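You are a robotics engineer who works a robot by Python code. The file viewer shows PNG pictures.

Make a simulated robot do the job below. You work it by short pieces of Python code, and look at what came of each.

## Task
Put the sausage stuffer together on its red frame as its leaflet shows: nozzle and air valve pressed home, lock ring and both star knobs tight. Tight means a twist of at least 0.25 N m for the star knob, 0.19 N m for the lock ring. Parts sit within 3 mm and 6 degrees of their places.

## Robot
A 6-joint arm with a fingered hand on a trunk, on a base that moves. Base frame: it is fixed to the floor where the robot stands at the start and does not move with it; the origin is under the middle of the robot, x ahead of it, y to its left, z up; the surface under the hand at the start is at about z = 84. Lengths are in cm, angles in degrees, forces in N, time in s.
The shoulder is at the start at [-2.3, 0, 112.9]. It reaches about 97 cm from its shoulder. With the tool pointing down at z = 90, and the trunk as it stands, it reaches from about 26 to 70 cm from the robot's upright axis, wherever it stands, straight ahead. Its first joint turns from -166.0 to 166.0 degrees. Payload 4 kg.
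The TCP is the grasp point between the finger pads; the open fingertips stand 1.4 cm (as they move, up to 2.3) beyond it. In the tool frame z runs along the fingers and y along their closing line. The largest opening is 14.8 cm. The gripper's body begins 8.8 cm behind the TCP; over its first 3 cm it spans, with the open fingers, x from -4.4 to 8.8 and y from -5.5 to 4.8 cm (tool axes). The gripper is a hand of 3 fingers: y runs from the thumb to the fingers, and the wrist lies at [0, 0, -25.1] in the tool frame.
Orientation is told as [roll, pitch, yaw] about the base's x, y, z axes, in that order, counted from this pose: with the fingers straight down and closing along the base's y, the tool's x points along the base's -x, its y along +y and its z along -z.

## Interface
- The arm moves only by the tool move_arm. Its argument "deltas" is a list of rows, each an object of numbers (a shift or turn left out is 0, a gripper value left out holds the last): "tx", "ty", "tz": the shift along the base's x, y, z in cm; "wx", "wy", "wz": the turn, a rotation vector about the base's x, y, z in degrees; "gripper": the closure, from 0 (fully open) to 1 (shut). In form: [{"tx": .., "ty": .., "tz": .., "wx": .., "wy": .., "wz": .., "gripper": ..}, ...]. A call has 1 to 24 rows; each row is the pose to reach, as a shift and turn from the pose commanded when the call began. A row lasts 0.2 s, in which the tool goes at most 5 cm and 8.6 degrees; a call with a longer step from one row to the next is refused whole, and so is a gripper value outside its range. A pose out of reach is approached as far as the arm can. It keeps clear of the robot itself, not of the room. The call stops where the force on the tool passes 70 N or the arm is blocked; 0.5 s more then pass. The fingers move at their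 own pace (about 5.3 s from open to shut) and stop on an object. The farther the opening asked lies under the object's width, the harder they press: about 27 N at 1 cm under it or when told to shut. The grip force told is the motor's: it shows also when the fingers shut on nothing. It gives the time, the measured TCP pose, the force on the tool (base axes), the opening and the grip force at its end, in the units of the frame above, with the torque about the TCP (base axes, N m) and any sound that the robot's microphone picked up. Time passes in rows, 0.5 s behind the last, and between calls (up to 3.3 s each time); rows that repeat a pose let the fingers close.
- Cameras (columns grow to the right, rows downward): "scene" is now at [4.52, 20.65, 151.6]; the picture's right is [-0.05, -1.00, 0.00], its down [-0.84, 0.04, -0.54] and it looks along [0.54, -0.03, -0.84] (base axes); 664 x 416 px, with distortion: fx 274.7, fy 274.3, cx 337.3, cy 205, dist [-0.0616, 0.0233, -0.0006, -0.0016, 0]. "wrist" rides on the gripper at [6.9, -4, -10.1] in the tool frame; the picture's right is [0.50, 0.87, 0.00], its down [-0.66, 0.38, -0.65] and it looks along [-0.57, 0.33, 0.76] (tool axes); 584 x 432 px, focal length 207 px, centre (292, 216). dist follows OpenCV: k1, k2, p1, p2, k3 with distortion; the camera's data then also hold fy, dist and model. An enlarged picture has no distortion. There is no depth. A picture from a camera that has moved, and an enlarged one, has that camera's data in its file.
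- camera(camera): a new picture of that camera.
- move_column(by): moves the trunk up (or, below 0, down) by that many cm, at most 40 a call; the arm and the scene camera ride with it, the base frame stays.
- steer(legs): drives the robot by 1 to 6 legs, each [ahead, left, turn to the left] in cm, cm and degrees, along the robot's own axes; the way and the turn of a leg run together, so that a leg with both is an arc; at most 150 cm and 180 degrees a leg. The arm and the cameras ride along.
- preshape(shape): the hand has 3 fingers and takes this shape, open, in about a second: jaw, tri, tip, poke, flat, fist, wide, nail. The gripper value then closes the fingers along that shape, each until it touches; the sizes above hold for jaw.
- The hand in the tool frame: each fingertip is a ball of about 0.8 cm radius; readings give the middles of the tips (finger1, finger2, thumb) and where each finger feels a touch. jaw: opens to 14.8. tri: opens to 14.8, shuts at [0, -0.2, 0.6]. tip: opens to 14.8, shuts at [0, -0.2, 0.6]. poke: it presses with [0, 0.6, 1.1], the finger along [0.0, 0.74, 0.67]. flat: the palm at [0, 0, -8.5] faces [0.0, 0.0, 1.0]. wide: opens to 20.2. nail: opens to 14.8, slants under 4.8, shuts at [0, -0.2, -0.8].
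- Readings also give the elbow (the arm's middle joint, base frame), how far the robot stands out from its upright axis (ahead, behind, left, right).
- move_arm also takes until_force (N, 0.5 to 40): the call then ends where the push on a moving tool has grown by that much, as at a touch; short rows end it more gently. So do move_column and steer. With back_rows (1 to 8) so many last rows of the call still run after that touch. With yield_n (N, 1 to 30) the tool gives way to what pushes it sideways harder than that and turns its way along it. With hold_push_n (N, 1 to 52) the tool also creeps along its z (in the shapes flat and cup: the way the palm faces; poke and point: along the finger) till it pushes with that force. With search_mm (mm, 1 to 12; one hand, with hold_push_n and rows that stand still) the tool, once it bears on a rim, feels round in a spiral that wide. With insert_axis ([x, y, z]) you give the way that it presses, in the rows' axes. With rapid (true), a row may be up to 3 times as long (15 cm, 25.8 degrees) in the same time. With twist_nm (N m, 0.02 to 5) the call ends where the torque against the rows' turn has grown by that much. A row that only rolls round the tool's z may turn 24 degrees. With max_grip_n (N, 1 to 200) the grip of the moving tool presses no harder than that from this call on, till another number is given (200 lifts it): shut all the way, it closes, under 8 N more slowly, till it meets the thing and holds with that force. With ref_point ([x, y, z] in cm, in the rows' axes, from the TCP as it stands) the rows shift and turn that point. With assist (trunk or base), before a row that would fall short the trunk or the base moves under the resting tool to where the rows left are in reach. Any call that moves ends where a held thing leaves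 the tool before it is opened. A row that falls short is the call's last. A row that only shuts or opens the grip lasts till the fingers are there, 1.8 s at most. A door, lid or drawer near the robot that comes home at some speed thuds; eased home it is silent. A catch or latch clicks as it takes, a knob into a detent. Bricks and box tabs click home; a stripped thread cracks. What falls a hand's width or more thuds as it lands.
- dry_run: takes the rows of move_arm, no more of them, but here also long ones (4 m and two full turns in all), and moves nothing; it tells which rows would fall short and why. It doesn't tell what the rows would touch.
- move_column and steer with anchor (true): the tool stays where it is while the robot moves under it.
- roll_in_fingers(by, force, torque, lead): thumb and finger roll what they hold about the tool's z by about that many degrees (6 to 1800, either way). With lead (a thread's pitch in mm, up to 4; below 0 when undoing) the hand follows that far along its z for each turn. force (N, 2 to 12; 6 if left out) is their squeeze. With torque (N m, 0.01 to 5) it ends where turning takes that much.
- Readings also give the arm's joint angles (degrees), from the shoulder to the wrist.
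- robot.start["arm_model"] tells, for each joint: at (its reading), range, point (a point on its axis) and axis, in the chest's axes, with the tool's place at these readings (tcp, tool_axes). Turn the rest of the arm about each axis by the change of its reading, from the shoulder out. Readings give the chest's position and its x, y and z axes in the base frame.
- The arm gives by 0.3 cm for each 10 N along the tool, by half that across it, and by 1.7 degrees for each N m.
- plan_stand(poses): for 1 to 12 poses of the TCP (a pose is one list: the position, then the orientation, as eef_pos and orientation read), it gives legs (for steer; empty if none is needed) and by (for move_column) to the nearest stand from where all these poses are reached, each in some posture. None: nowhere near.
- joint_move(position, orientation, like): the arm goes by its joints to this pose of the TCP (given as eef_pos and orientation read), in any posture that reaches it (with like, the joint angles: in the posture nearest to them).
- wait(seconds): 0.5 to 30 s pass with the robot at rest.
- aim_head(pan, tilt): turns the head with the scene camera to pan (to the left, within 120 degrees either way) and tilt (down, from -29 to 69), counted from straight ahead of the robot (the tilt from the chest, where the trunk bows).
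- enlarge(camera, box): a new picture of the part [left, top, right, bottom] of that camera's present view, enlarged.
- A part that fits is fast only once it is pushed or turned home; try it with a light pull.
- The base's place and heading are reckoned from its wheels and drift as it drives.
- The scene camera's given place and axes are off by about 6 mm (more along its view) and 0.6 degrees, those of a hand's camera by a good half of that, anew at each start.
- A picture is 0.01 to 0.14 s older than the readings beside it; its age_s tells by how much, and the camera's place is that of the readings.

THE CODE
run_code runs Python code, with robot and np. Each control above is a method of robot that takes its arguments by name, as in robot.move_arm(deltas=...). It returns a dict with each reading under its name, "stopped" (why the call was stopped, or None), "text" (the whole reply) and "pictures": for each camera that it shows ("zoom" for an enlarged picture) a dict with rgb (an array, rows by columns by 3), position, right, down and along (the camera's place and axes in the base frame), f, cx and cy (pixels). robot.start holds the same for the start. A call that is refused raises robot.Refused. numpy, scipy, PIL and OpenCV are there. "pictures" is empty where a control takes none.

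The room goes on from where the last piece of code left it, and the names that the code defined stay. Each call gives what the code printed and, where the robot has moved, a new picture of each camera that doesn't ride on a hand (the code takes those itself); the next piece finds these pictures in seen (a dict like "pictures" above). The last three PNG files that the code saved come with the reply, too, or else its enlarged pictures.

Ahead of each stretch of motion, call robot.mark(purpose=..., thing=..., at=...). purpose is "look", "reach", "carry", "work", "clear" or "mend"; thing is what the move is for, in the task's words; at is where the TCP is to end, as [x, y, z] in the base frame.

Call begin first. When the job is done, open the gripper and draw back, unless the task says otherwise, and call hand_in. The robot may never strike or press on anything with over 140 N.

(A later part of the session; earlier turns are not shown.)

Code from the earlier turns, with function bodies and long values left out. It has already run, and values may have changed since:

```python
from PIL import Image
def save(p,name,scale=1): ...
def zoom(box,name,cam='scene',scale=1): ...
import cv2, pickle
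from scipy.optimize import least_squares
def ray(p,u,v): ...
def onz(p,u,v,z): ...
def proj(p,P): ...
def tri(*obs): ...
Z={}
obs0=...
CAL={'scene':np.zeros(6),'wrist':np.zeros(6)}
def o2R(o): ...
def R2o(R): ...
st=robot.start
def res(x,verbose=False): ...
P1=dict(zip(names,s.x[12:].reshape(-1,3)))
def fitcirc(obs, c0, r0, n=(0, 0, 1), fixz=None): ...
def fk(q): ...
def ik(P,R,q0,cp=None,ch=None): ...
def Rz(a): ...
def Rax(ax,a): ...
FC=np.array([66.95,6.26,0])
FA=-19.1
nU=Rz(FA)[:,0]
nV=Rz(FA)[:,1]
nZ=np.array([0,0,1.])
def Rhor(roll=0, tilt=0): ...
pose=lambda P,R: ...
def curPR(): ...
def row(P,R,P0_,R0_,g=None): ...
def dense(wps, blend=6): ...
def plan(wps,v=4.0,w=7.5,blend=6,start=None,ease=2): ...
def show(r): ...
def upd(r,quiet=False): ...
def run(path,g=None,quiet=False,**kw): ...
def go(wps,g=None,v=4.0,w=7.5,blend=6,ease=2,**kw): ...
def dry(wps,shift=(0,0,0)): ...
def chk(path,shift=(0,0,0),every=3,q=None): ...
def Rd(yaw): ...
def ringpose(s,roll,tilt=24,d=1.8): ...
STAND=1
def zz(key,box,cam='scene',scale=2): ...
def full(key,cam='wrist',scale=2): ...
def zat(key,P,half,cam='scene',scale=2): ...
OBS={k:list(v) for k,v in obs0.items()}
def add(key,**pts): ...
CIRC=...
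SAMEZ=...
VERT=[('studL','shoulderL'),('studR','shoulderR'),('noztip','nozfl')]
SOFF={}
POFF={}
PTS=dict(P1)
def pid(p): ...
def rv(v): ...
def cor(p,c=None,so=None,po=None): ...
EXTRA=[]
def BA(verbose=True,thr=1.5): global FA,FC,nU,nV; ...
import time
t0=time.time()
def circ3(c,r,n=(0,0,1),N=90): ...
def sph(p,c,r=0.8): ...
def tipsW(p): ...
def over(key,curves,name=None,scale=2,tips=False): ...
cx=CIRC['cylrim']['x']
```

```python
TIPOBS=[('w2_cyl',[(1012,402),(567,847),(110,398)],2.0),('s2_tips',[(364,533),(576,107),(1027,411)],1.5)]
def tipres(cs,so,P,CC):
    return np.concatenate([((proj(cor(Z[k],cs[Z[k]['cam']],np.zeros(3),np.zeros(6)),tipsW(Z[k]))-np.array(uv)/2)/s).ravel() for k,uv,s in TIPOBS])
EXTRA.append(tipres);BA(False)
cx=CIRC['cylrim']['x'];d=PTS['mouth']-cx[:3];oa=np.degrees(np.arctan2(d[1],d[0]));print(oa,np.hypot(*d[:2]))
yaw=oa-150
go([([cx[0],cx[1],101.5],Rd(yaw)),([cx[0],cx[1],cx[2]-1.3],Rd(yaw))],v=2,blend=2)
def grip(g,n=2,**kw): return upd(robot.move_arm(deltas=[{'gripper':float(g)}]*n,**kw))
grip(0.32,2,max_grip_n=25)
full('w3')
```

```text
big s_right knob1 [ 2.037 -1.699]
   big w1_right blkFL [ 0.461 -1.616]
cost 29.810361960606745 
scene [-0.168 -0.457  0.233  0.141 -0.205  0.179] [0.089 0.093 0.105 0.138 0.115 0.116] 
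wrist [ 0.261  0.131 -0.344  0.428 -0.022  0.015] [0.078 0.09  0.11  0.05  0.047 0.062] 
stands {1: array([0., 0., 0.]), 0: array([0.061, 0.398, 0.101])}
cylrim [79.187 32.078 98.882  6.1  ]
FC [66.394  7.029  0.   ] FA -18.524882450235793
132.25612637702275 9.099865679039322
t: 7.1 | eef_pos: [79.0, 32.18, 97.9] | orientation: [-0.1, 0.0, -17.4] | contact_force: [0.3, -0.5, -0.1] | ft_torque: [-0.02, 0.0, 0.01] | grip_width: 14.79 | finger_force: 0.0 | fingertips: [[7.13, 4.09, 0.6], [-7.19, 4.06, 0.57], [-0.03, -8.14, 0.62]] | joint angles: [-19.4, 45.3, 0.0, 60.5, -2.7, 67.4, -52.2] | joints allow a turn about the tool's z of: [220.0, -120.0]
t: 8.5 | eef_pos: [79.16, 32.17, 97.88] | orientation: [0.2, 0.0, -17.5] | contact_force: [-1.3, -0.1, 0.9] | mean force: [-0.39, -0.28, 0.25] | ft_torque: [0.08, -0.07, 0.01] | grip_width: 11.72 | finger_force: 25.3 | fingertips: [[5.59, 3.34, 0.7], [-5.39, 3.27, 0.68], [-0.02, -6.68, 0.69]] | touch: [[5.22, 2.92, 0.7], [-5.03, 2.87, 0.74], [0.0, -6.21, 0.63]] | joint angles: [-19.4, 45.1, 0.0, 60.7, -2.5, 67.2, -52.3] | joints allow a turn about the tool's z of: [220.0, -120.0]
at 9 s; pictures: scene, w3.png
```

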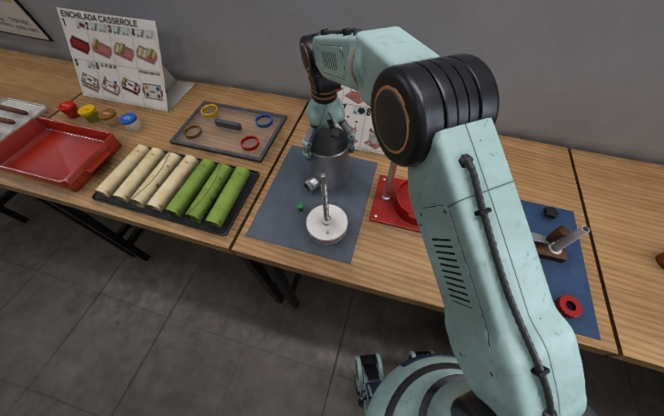

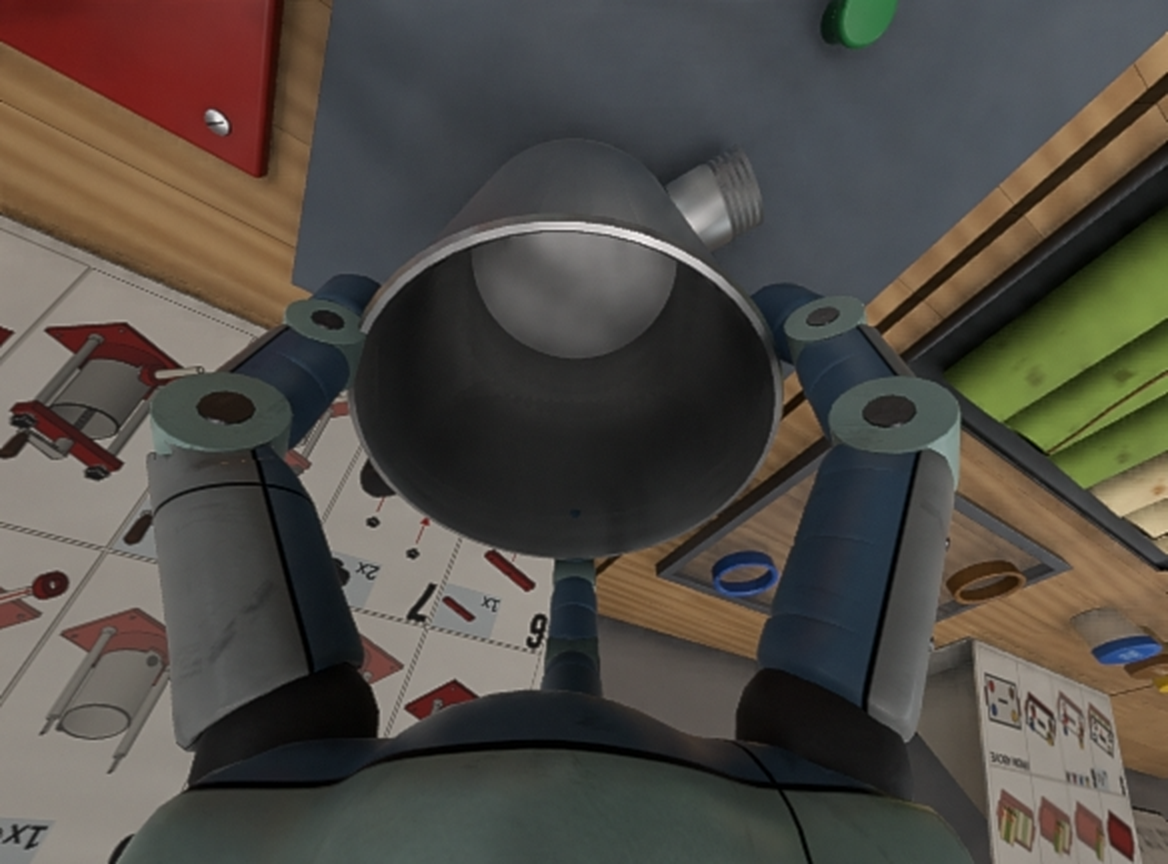

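```python
def T(u,v,z): return FC+u*nU+v*nV+z*nZ
robot.mark(purpose='carry',thing='cylinder',at=[float(FC[0]),float(FC[1]),101.8])
P,R=curPR()
w=[(P+[0,0,9],R),(T(1,21.5,125.6),Rd(-6)),(T(0,0,125.6),Rd(11.67)),(T(0,0,105),Rd(11.67))]
path=plan(w,blend=[5,5,3]);chk(path,every=3)
print(robot.dry_run(deltas=[row(a,b,P,R) for a,b in path[::2]])['text'])
```

```text
0 [79.2 32.2 99.5] [-19.  44.   0.  59.  -2.  69. -52.] 0.0
   3 [ 78.2  31.2 110.5] [-19.  38.   0.  52.  -2.  82. -55.] 0.0
   6 [ 75.2  28.1 121.7] [-18.  31.   0.  46.  -2.  95. -64.] 0.0
   9 [ 70.9  18.7 125.6] [ -9.  19.   0.  61.  -1.  93. -82.] 0.0
   12 [ 66.6   7.7 124.8] [   4.   10.    0.   75.    1.   88. -106.] 0.0
   15 [ 66.4   7.  113. ] [   5.   11.    0.   93.    1.   69. -107.] 0.0
   18 [ 66.4   7.  105. ] [   5.   16.    0.  100.    1.   57. -107.] 0.0
every row is in reach
fingertips at the last pose, as now bent (base frame): [[60.3, 9.0, 104.3], [71.0, 11.1, 104.3], [67.8, 0.3, 104.3]]
at 9 s; pictures: scene
```

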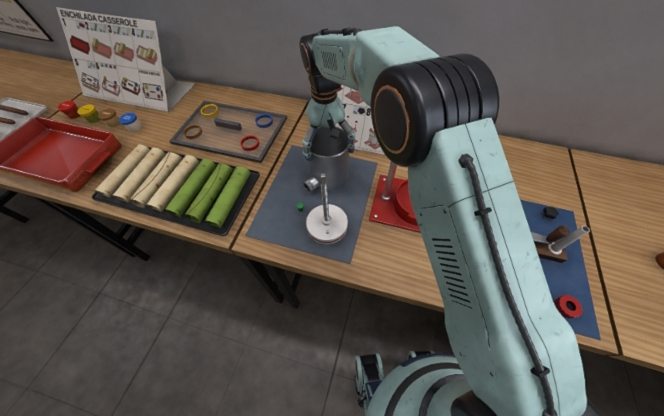

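```python
w=[(P+[0,0,9],R),(T(1,21.5,127),Rd(-6)),(T(0,0,127),Rd(11.67)),(T(0,0,105),Rd(11.67))]
path=plan(w,v=3.4,blend=[5,5,3]);print(len(path));run(path)
full('w4');zat('w4z',T(-4,-3,90),13,'wrist');zat('s4',T(-4,0,92),12)
```

```text
23
t: 13.6 | eef_pos: [66.56, 6.8, 104.75] | orientation: [0.0, -0.1, 11.6] | contact_force: [-0.9, 0.6, -6.8] | ft_torque: [-0.01, 0.01, 0.01] | grip_width: 11.72 | finger_force: 25.2 | fingertips: [[5.59, 3.34, 0.7], [-5.39, 3.27, 0.68], [-0.02, -6.68, 0.69]] | touch: [[5.2, 2.92, 0.69], [-5.05, 3.05, 0.68], [-0.03, -6.21, 0.58]] | joint angles: [5.2, 15.9, 0.0, 100.5, 0.9, 56.1, -107.2] | joints allow a turn about the tool's z of: [280.0, -60.0]
at 14 s; pictures: scene, w4.png, w4z.png, s4.png
```

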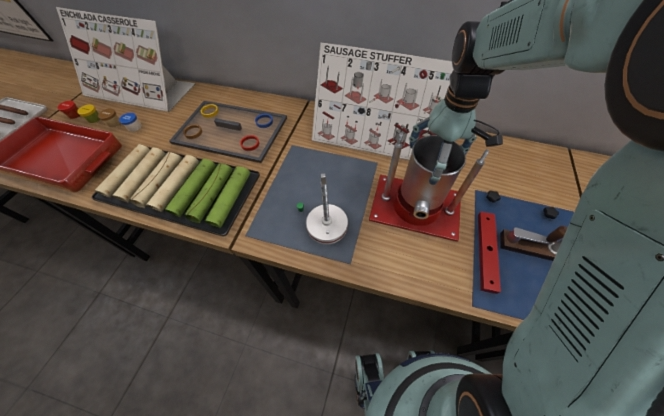

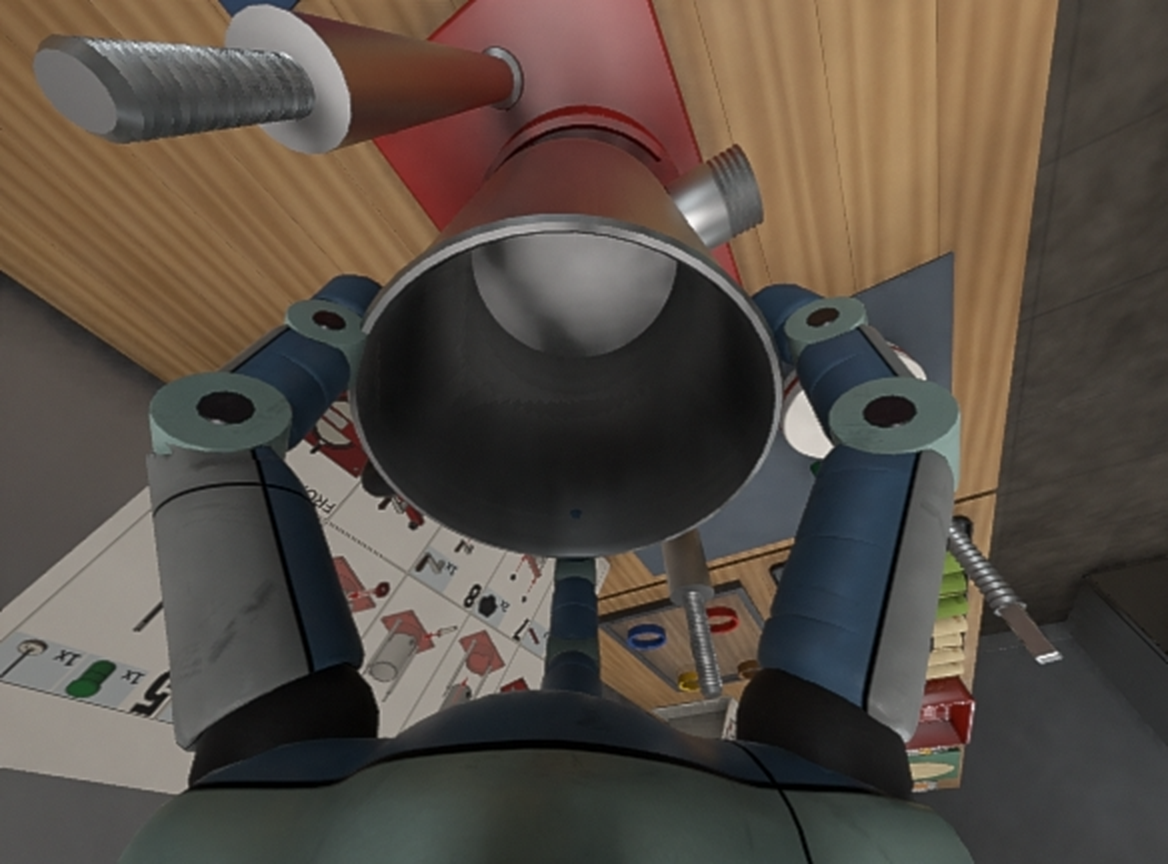

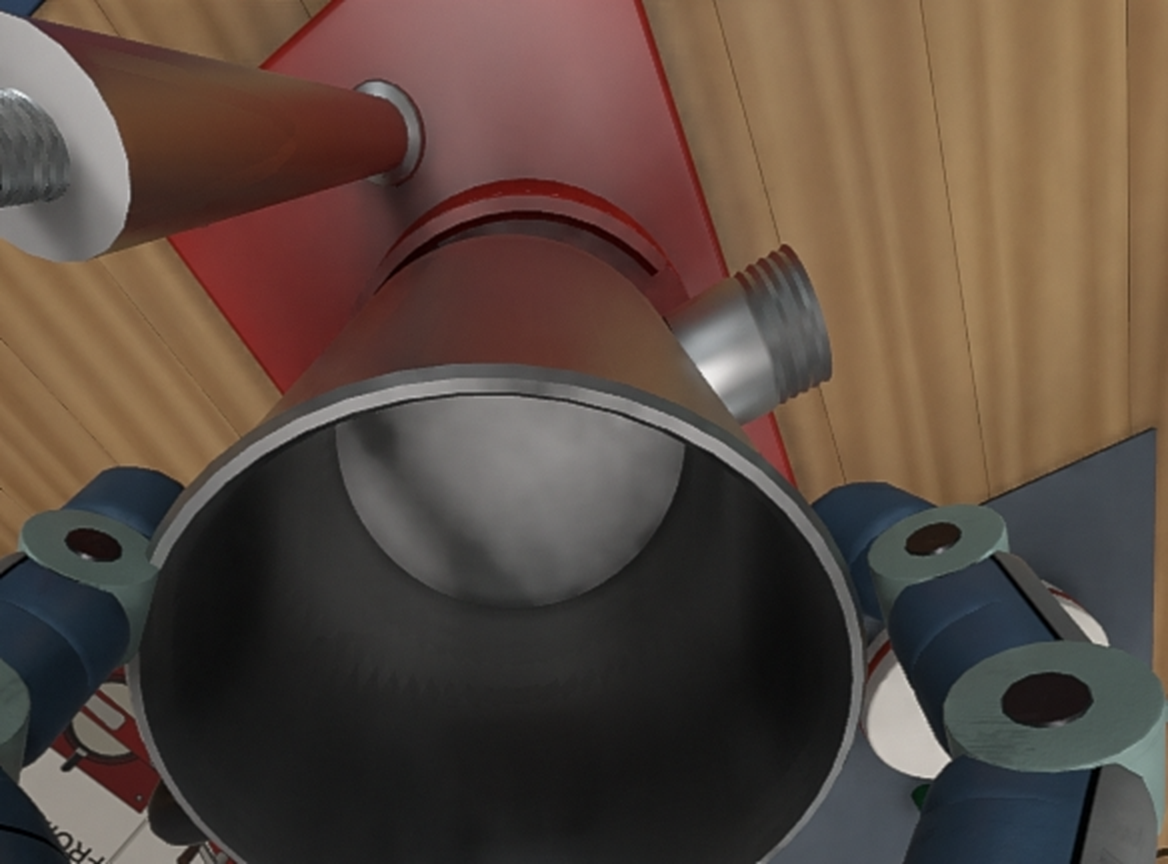

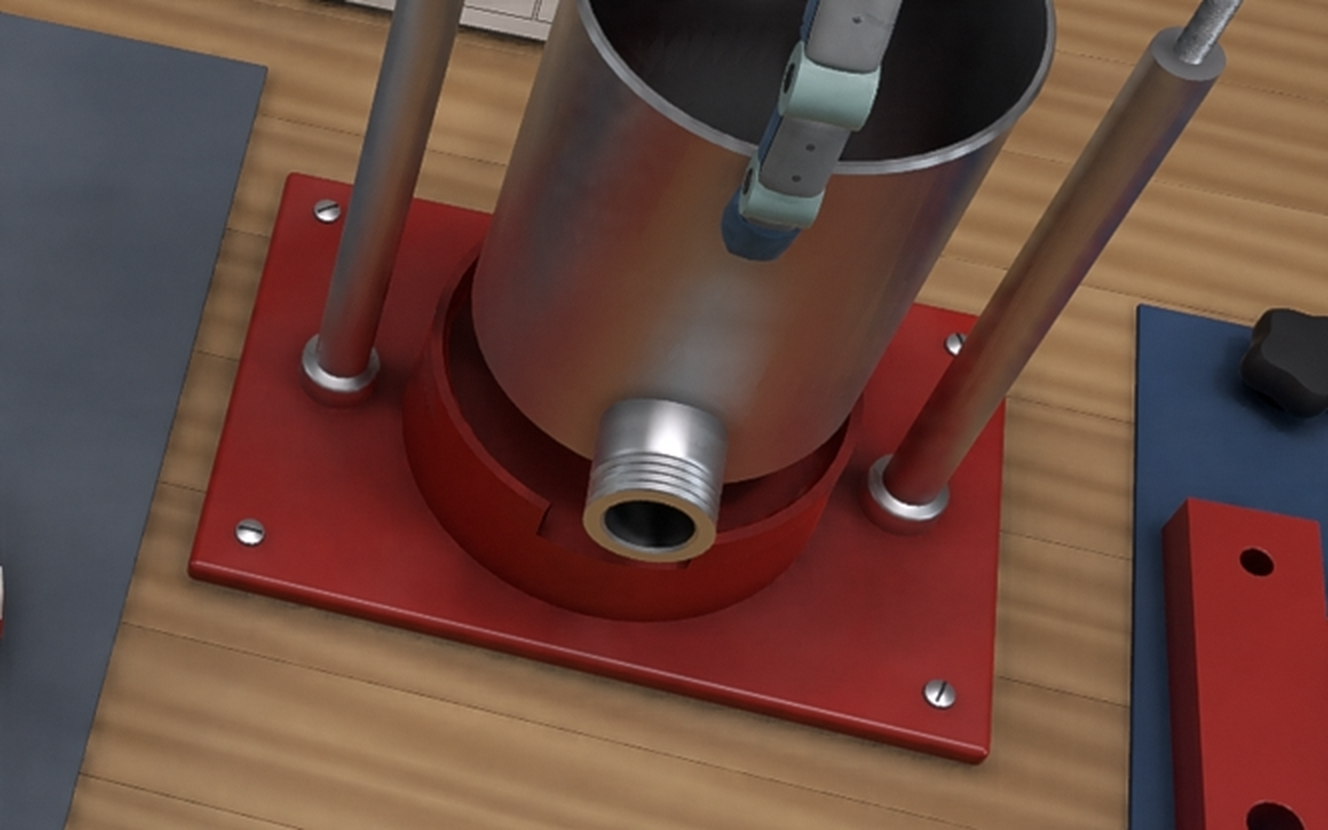

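```python
add('w4',studR=(78,89),shoulderR=(290,80),studL=(711,694),matL_FR=(952,252),rodtop=(1048,657))
add('s4',screwFL=(250,531),screwFR=(939,694),screwBL=(327,209),matL_BR=(267,67),matR_BL=(1139,304),barF=(1257,562),shoulderR=(1189,53))
CIRC['b4']=dict(x=[66.5,7,90.8,6.05],obs=[('s4',[(472,310),(500,383),(560,442),(760,477),(830,438)]),('w4z',[(510,233),(440,248),(600,256),(650,300),(400,272)])])
CIRC['r4']=dict(x=[66.5,7,105.8,6.05],obs=[('s4',[(880,174),(1056,30),(650,108)]),('w4z',[(495,363),(864,680),(128,665)]),('w4',[(570,558)])])
CIRC['cupin']=dict(x=[66.4,7,89.1,6.3],obs=[('s4',[(441,340),(550,503),(760,521)]),('w4z',[(520,211),(658,267),(420,243)]),('w1_plate',[(610,264),(762,410),(595,583)]),('s_plate',[(665,107),(421,275),(931,305),(538,435),(712,473)])])
BA(False)
b=CIRC['b4']['x'];m=onz(cor(Z['s4']),650/2,525/2,b[2]+2.63);print(m,np.degrees(np.arctan2(*(m-b[:3])[1::-1])),np.hypot(*(m-b[:3])[:2]))
print(POFF[pid(Z['w4'])],POFF[pid(Z['s4'])])
c=CIRC['cupin']['x'];over('s4',[circ3(b[:3],b[3]),circ3(c[:3],c[3])]);over('w4z',[circ3(b[:3],b[3]),circ3(c[:3],c[3])])
```

```text
big s_right knob1 [ 1.996 -1.709]
   big w1_right blkFL [ 0.446 -1.709]
   big w_cyl studL [0.602 1.877]
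cost 40.4625405913182 
scene [-0.193 -0.456  0.249  0.135 -0.232  0.167] [0.081 0.09  0.103 0.137 0.105 0.113] 
wrist [ 0.285  0.141 -0.325  0.414 -0.017  0.007] [0.069 0.092 0.103 0.051 0.045 0.065] 
stands {1: array([0., 0., 0.]), 0: array([0.033, 0.42 , 0.091])}
cylrim [79.127 32.059 98.931  6.094]
b4 [66.564  6.765 91.097  5.955]
r4 [ 66.687   6.872 105.629   6.164]
cupin [66.288  7.036 89.137  6.299]
FC [66.324  7.034  0.   ] FA -18.563567828917442
[57.805  9.85  93.727] 160.5969915693135 9.28634576466056
[ 0.004 -0.012 -0.01  -0.125 -0.001  0.055] [-0.014 -0.013 -0.007 -0.015  0.006  0.013]
at 14 s; pictures: s4_o.png, w4z_o.png
```

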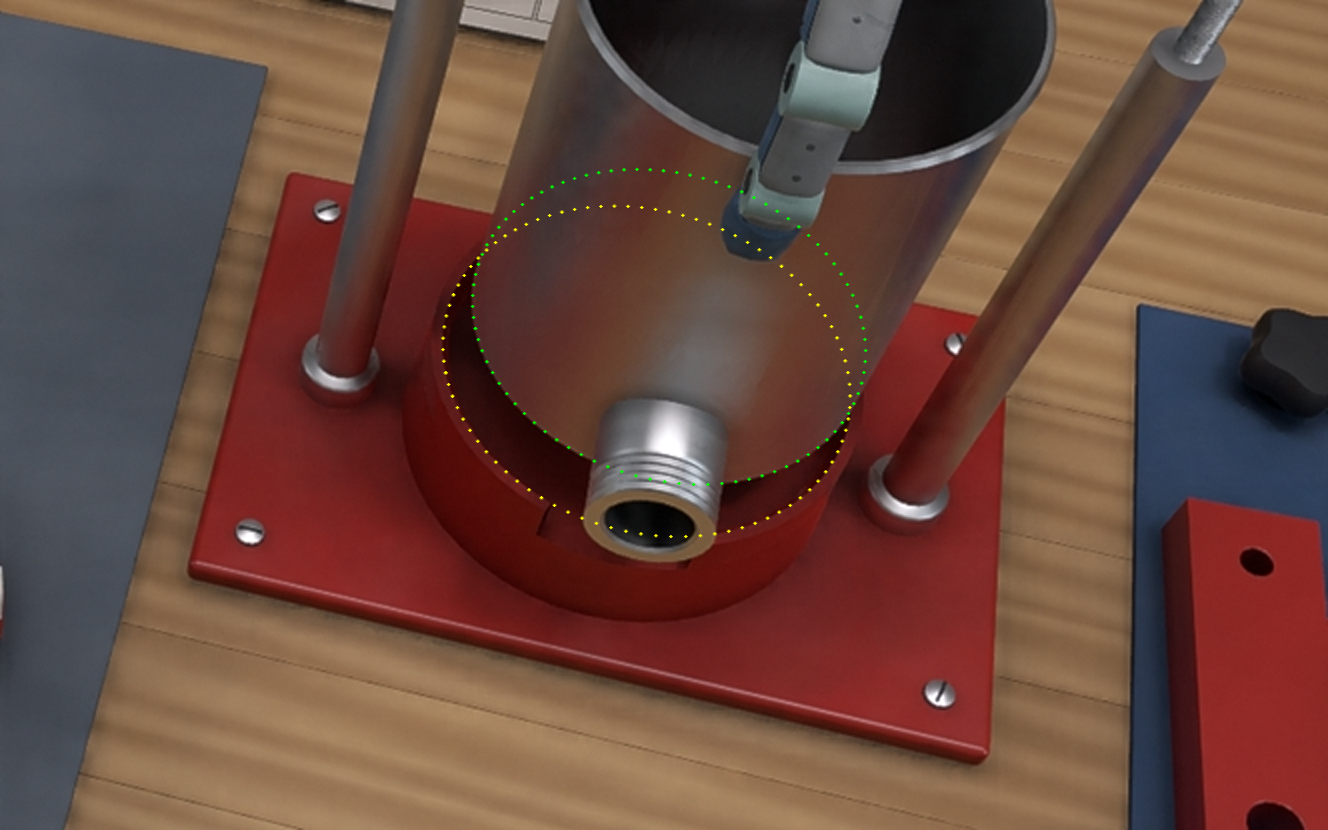

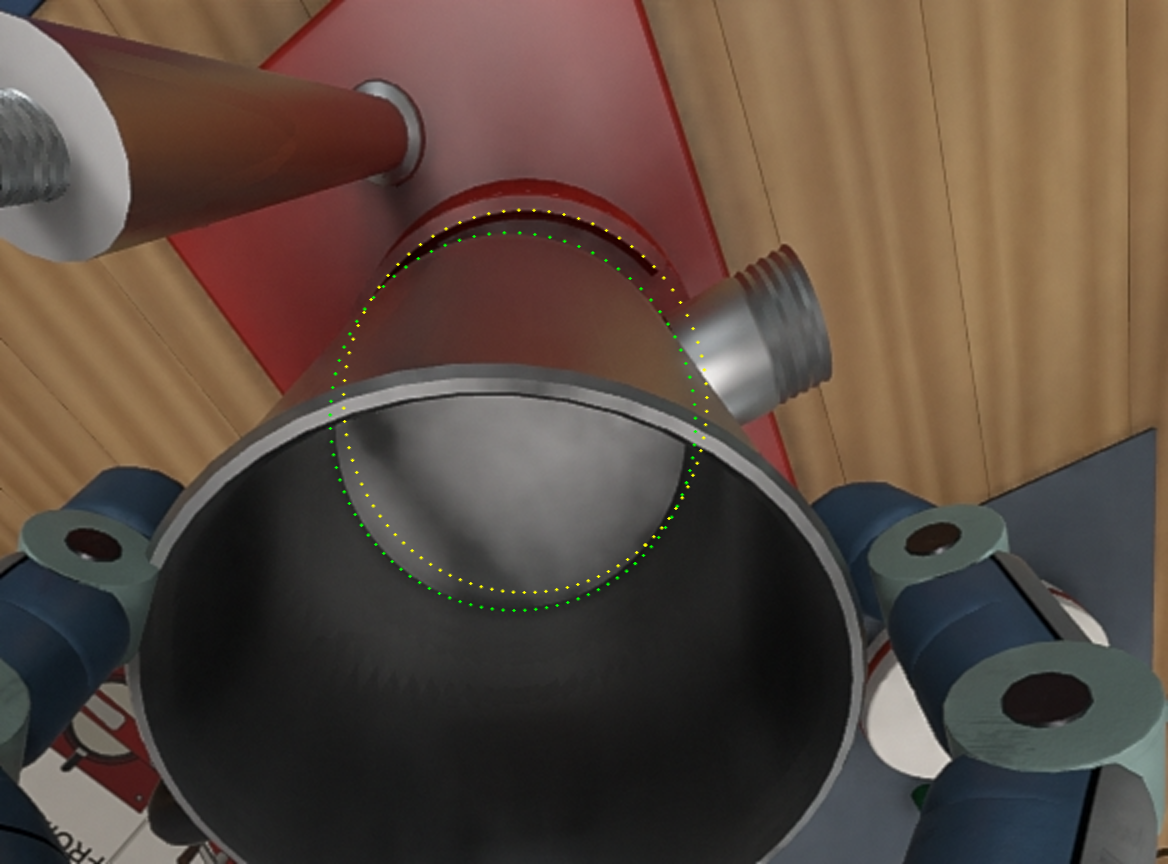

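```python
CIRC.pop('b4');CIRC.pop('r4')
P,R=curPR();d=np.array([-0.25,0.26,0]);R2=Rz(0.6)@R
go([(P+d+[0,0,-1.2],R2),(P+d+[0,0,-3.6],R2)],v=0.45,blend=0.3,until_force=6)
zat('w5z',T(-4,-3,90),10,'wrist');zat('s5',T(-4,0,92),12)
```

```text
t: 16.4 | eef_pos: [66.27, 7.21, 101.7] | orientation: [0.1, -0.2, 12.1] | contact_force: [0.2, -0.8, -3.9] | ft_torque: [0.07, 0.05, 0.0] | grip_width: 11.71 | finger_force: 24.5 | fingertips: [[5.59, 3.34, 0.7], [-5.39, 3.27, 0.68], [-0.02, -6.68, 0.69]] | touch: [[5.15, 2.89, 0.65], [-4.96, 2.93, 0.74], [0.0, -6.07, 0.57]] | joint angles: [4.9, 17.9, 0.0, 102.9, 1.0, 51.7, -107.6] | joints allow a turn about the tool's z of: [280.0, -60.0] | stopped in row 10: the force on the tool changed by as much as was asked; the commanded pose now lies on the row's line, as far along as the tool got
STOPPED stopped in row 10: the force on the tool changed by as much as was asked; the commanded pose now lies on the row's line, as far along as the tool got
at 16 s; pictures: scene, w5z.png, s5.png
```

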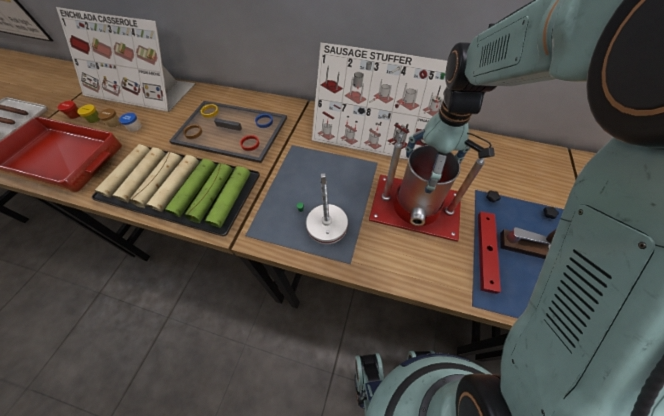

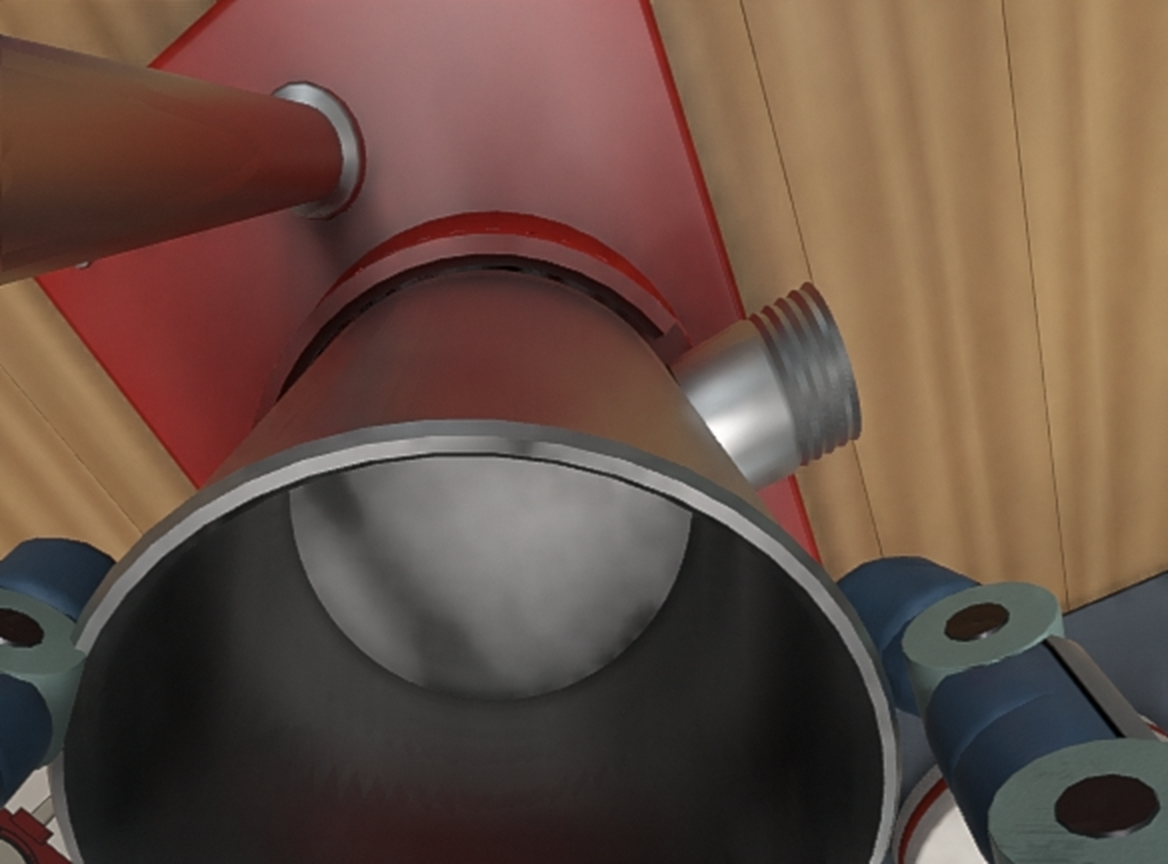

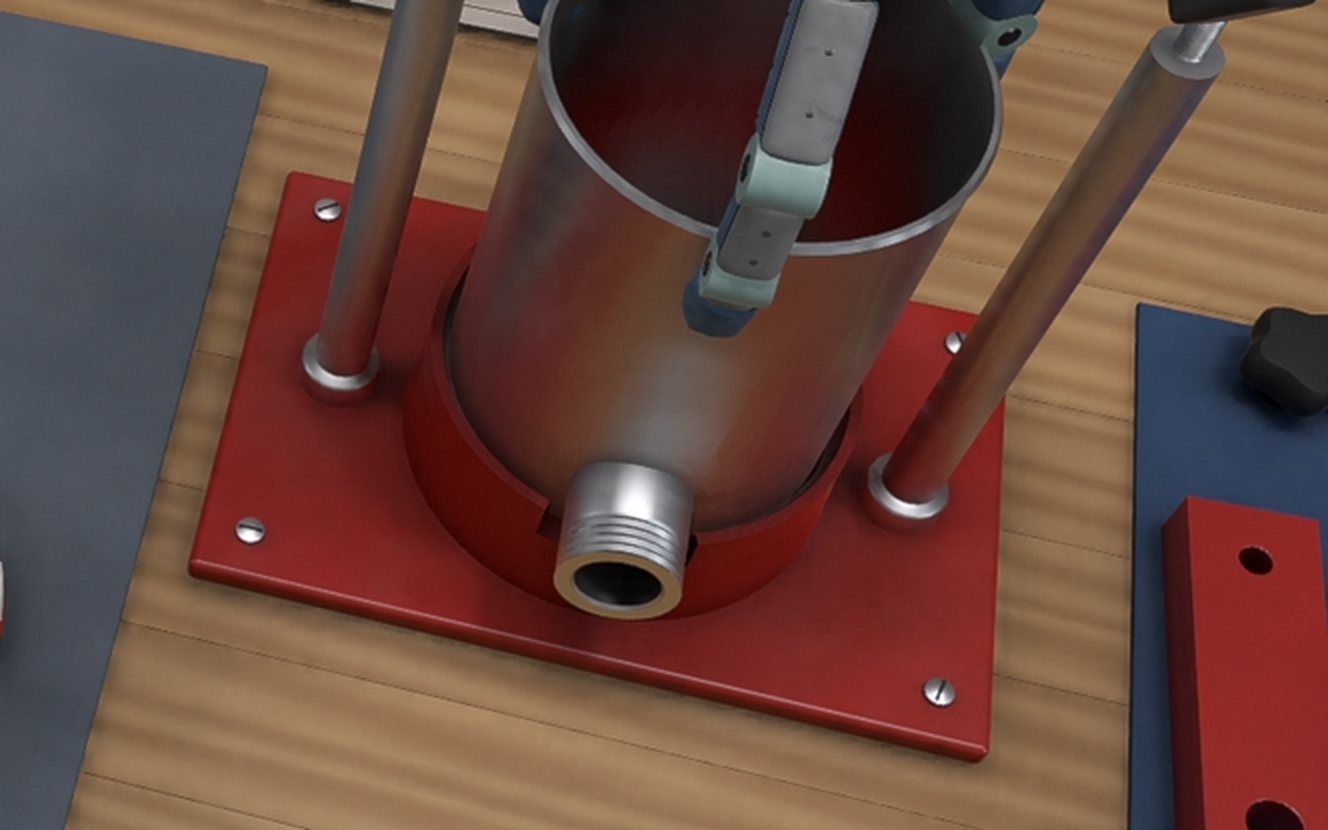

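```python
upd(robot.move_arm(deltas=[{'tz':-0.25},{'tz':-0.5}]))
robot.mark(purpose='clear',thing='cylinder',at=[66.3,7.2,114.0])
upd(robot.move_arm(deltas=[{'tz':0.3,'gripper':0.03}]*5+[{'tz':z,'gripper':0.03} for z in (1.2,3.5,7,10.5,12.5)]))
zat('w6z',T(-2,-2,96),13,'wrist');zat('s6',T(-3,0,95),12)
```

```text
t: 17.1 | eef_pos: [66.23, 7.11, 101.68] | orientation: [0.1, -0.2, 12.1] | contact_force: [2.0, -2.1, 6.4] | ft_torque: [0.09, 0.11, 0.01] | grip_width: 11.64 | finger_force: 25.0 | fingertips: [[5.59, 3.34, 0.7], [-5.39, 3.27, 0.68], [-0.02, -6.68, 0.69]] | touch: [[5.2, 2.99, 0.64], [-4.99, 3.01, 0.67], [0.04, -6.17, 0.62]] | joint angles: [4.8, 18.0, 0.0, 103.0, 1.0, 51.5, -107.6] | joints allow a turn about the tool's z of: [280.0, -60.0]
t: 19.6 | eef_pos: [66.2, 7.14, 113.71] | orientation: [0.0, -0.3, 12.1] | contact_force: [-0.2, 0.0, -0.7] | ft_torque: [0.01, 0.01, -0.01] | grip_width: 14.27 | finger_force: 0.1 | fingertips: [[6.9, 4.0, 0.57], [-6.88, 4.07, 0.62], [-0.01, -8.08, 0.68]] | joint angles: [4.9, 10.5, 0.0, 92.8, 0.7, 69.0, -107.3] | joints allow a turn about the tool's z of: [280.0, -60.0]
at 20 s; pictures: scene, w6z.png, s6.png
```

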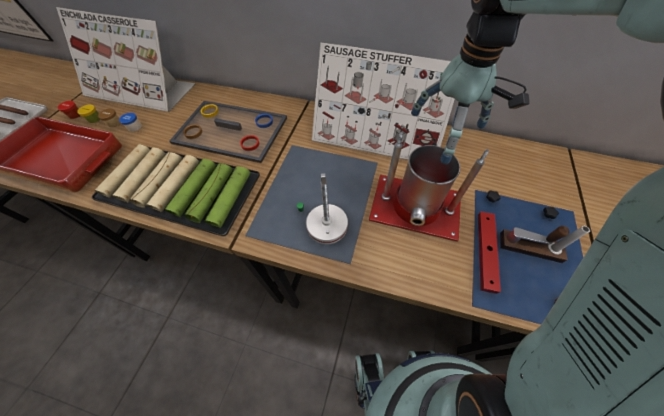

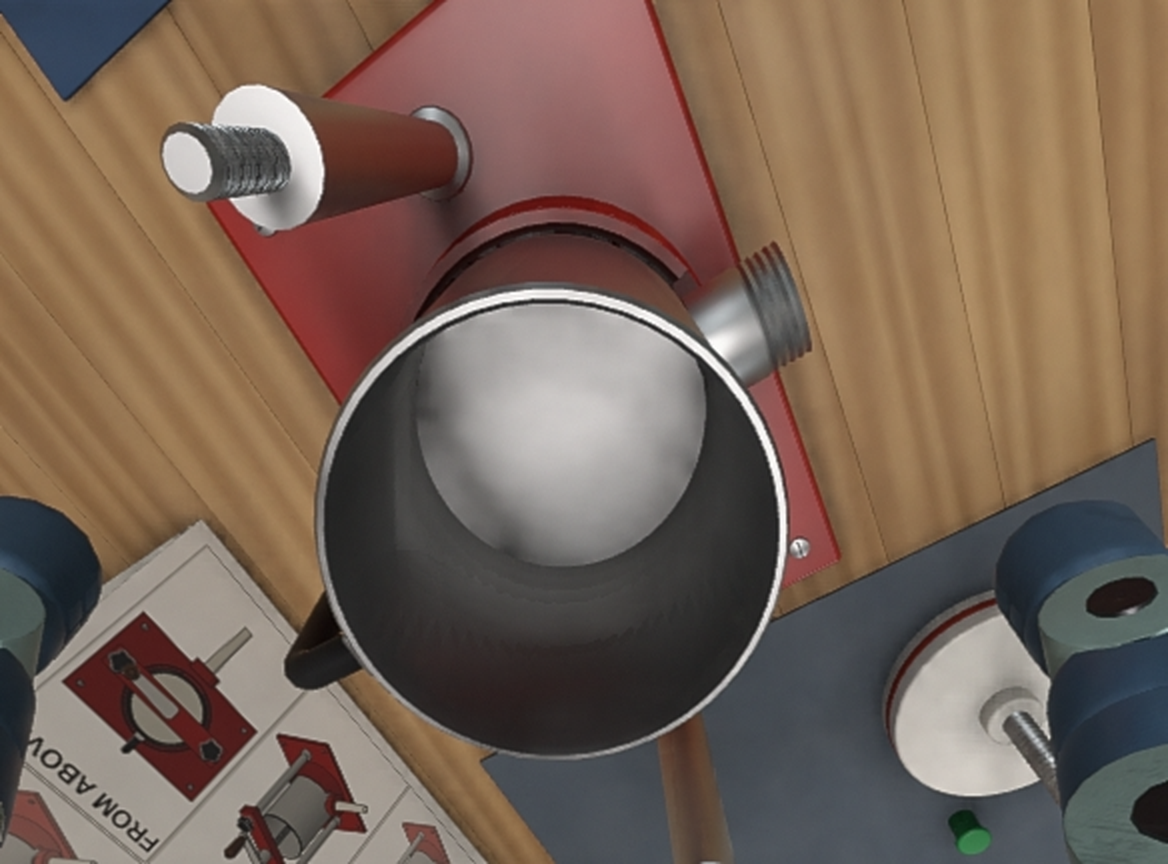

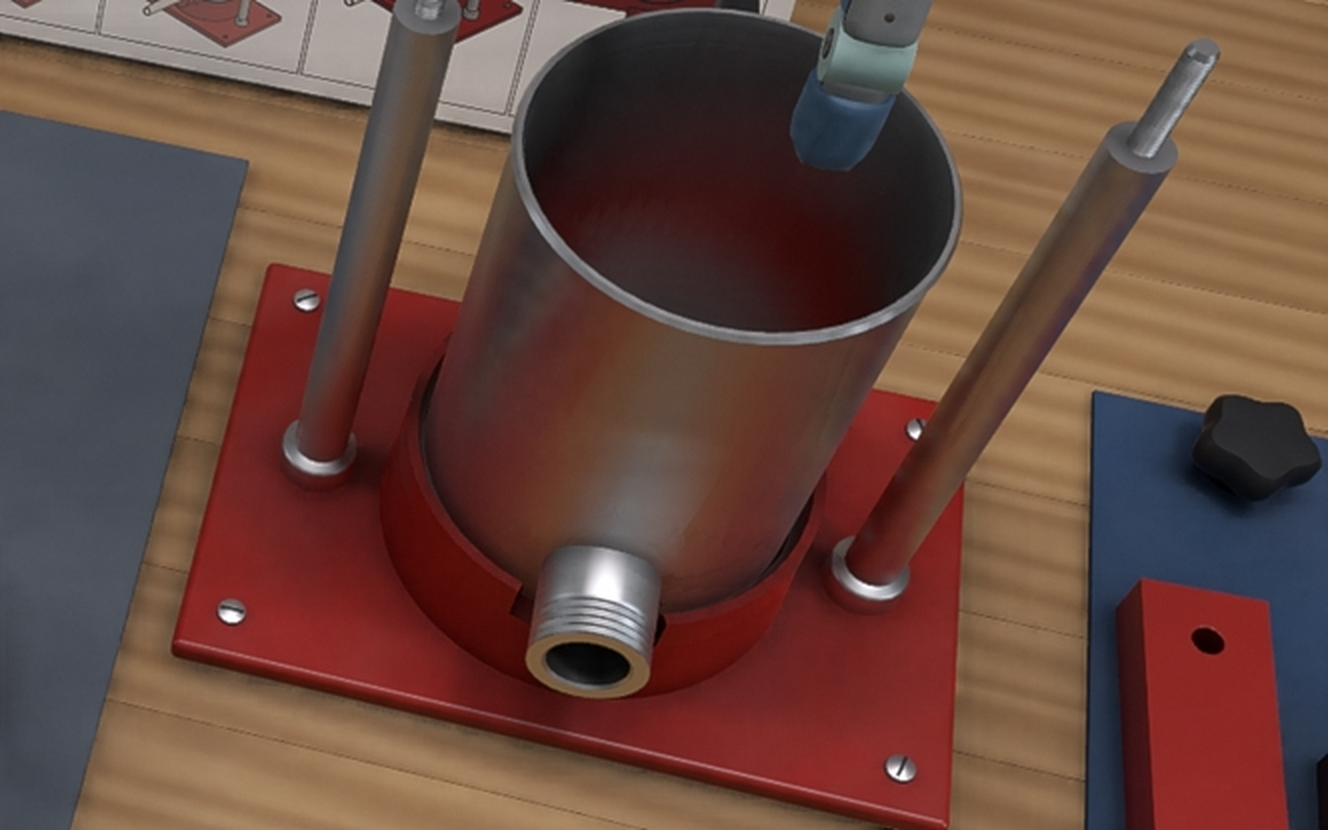

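```python
add('w6z',studR=(187,162),shoulderR=(268,158),screwFL=(799,548),matR_BL=(66,99),matL_FR=(1154,438),valve=(974,838))
add('s6',screwFL=(231,611),screwFR=(900.5,768),screwBL=(306,299),matL_BR=(248,160),matR_BL=(1094,391),barF=(1208,640),shoulderR=(1143,148),studR=(1203,49))
CIRC['rim6']=dict(x=[66.3,7,102.8,6.1],obs=[('s6',[(511,150),(780,345),(963,205),(680,7)]),('w6z',[(555,284),(315,520),(789,520),(552,759)])])
BA(False)
c=CIRC['rim6']['x'];zo=c[2]-(98.92-86.57);m=onz(cor(Z['s6']),587/2,665/2,zo);d=m-c[:3];d[2]=0;print(m,np.degrees(np.arctan2(d[1],d[0])),np.linalg.norm(d));d/=np.linalg.norm(d)
zat('w6o',m,5,'wrist');over('w6o',[circ3(m,1.72,d),circ3(m-1.2*d,1.72,d)])
P,R=curPR()
zat('s6h',P+[0,0,9],11)
def seg(a,b,n=30): return np.linspace(a,b,n)
def box(P,R,lo,hi):
    import itertools
    cs=np.array(list(itertools.product(*zip(lo,hi))));L=[]
    for i in range(8):
        for j in range(i):
            if (cs[i]!=cs[j]).sum()==1: L.append(P+seg(cs[i],cs[j])@R.T)
    return np.vstack(L)
for k in ('s6h','s_hand'):
    Pk,Rk=Z[k].get('eef',(np.array(st['eef_pos']),o2R(st['orientation'])))
    over(k,[box(Pk,Rk,[-4.4,-4.8,-13.6],[4.4,4.8,-8.8]),circ3(Pk+Rk@[0,0,-8.8],4.4,Rk[:,2]),circ3(Pk+Rk@[0,0,-10],4.4,Rk[:,2])])
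```

```text
big s_right knob1 [ 2.043 -1.723]
   big w1_right blkFL [ 0.443 -1.723]
   big w6z valve [-0.636  1.816]
   big w_cyl studL [0.512 1.906]
cost 44.17147339924424 
scene [-0.211 -0.474  0.241  0.161 -0.254  0.163] [0.076 0.086 0.1   0.131 0.099 0.108] 
wrist [ 0.275  0.117 -0.328  0.423 -0.018  0.013] [0.064 0.088 0.101 0.05  0.044 0.063] 
stands {1: array([0., 0., 0.]), 0: array([0.039, 0.404, 0.109])}
cylrim [79.144 32.053 98.918  6.095]
cupin [66.31   7.02  89.122  6.299]
rim6 [ 66.405   7.049 102.673   6.096]
FC [66.346  7.017  0.   ] FA -18.551299885691904
[57.75   9.974 90.323] 161.325419552992 9.135799151410344
at 20 s; pictures: s6h.png, s6h_o.png, s_hand_o.png
```

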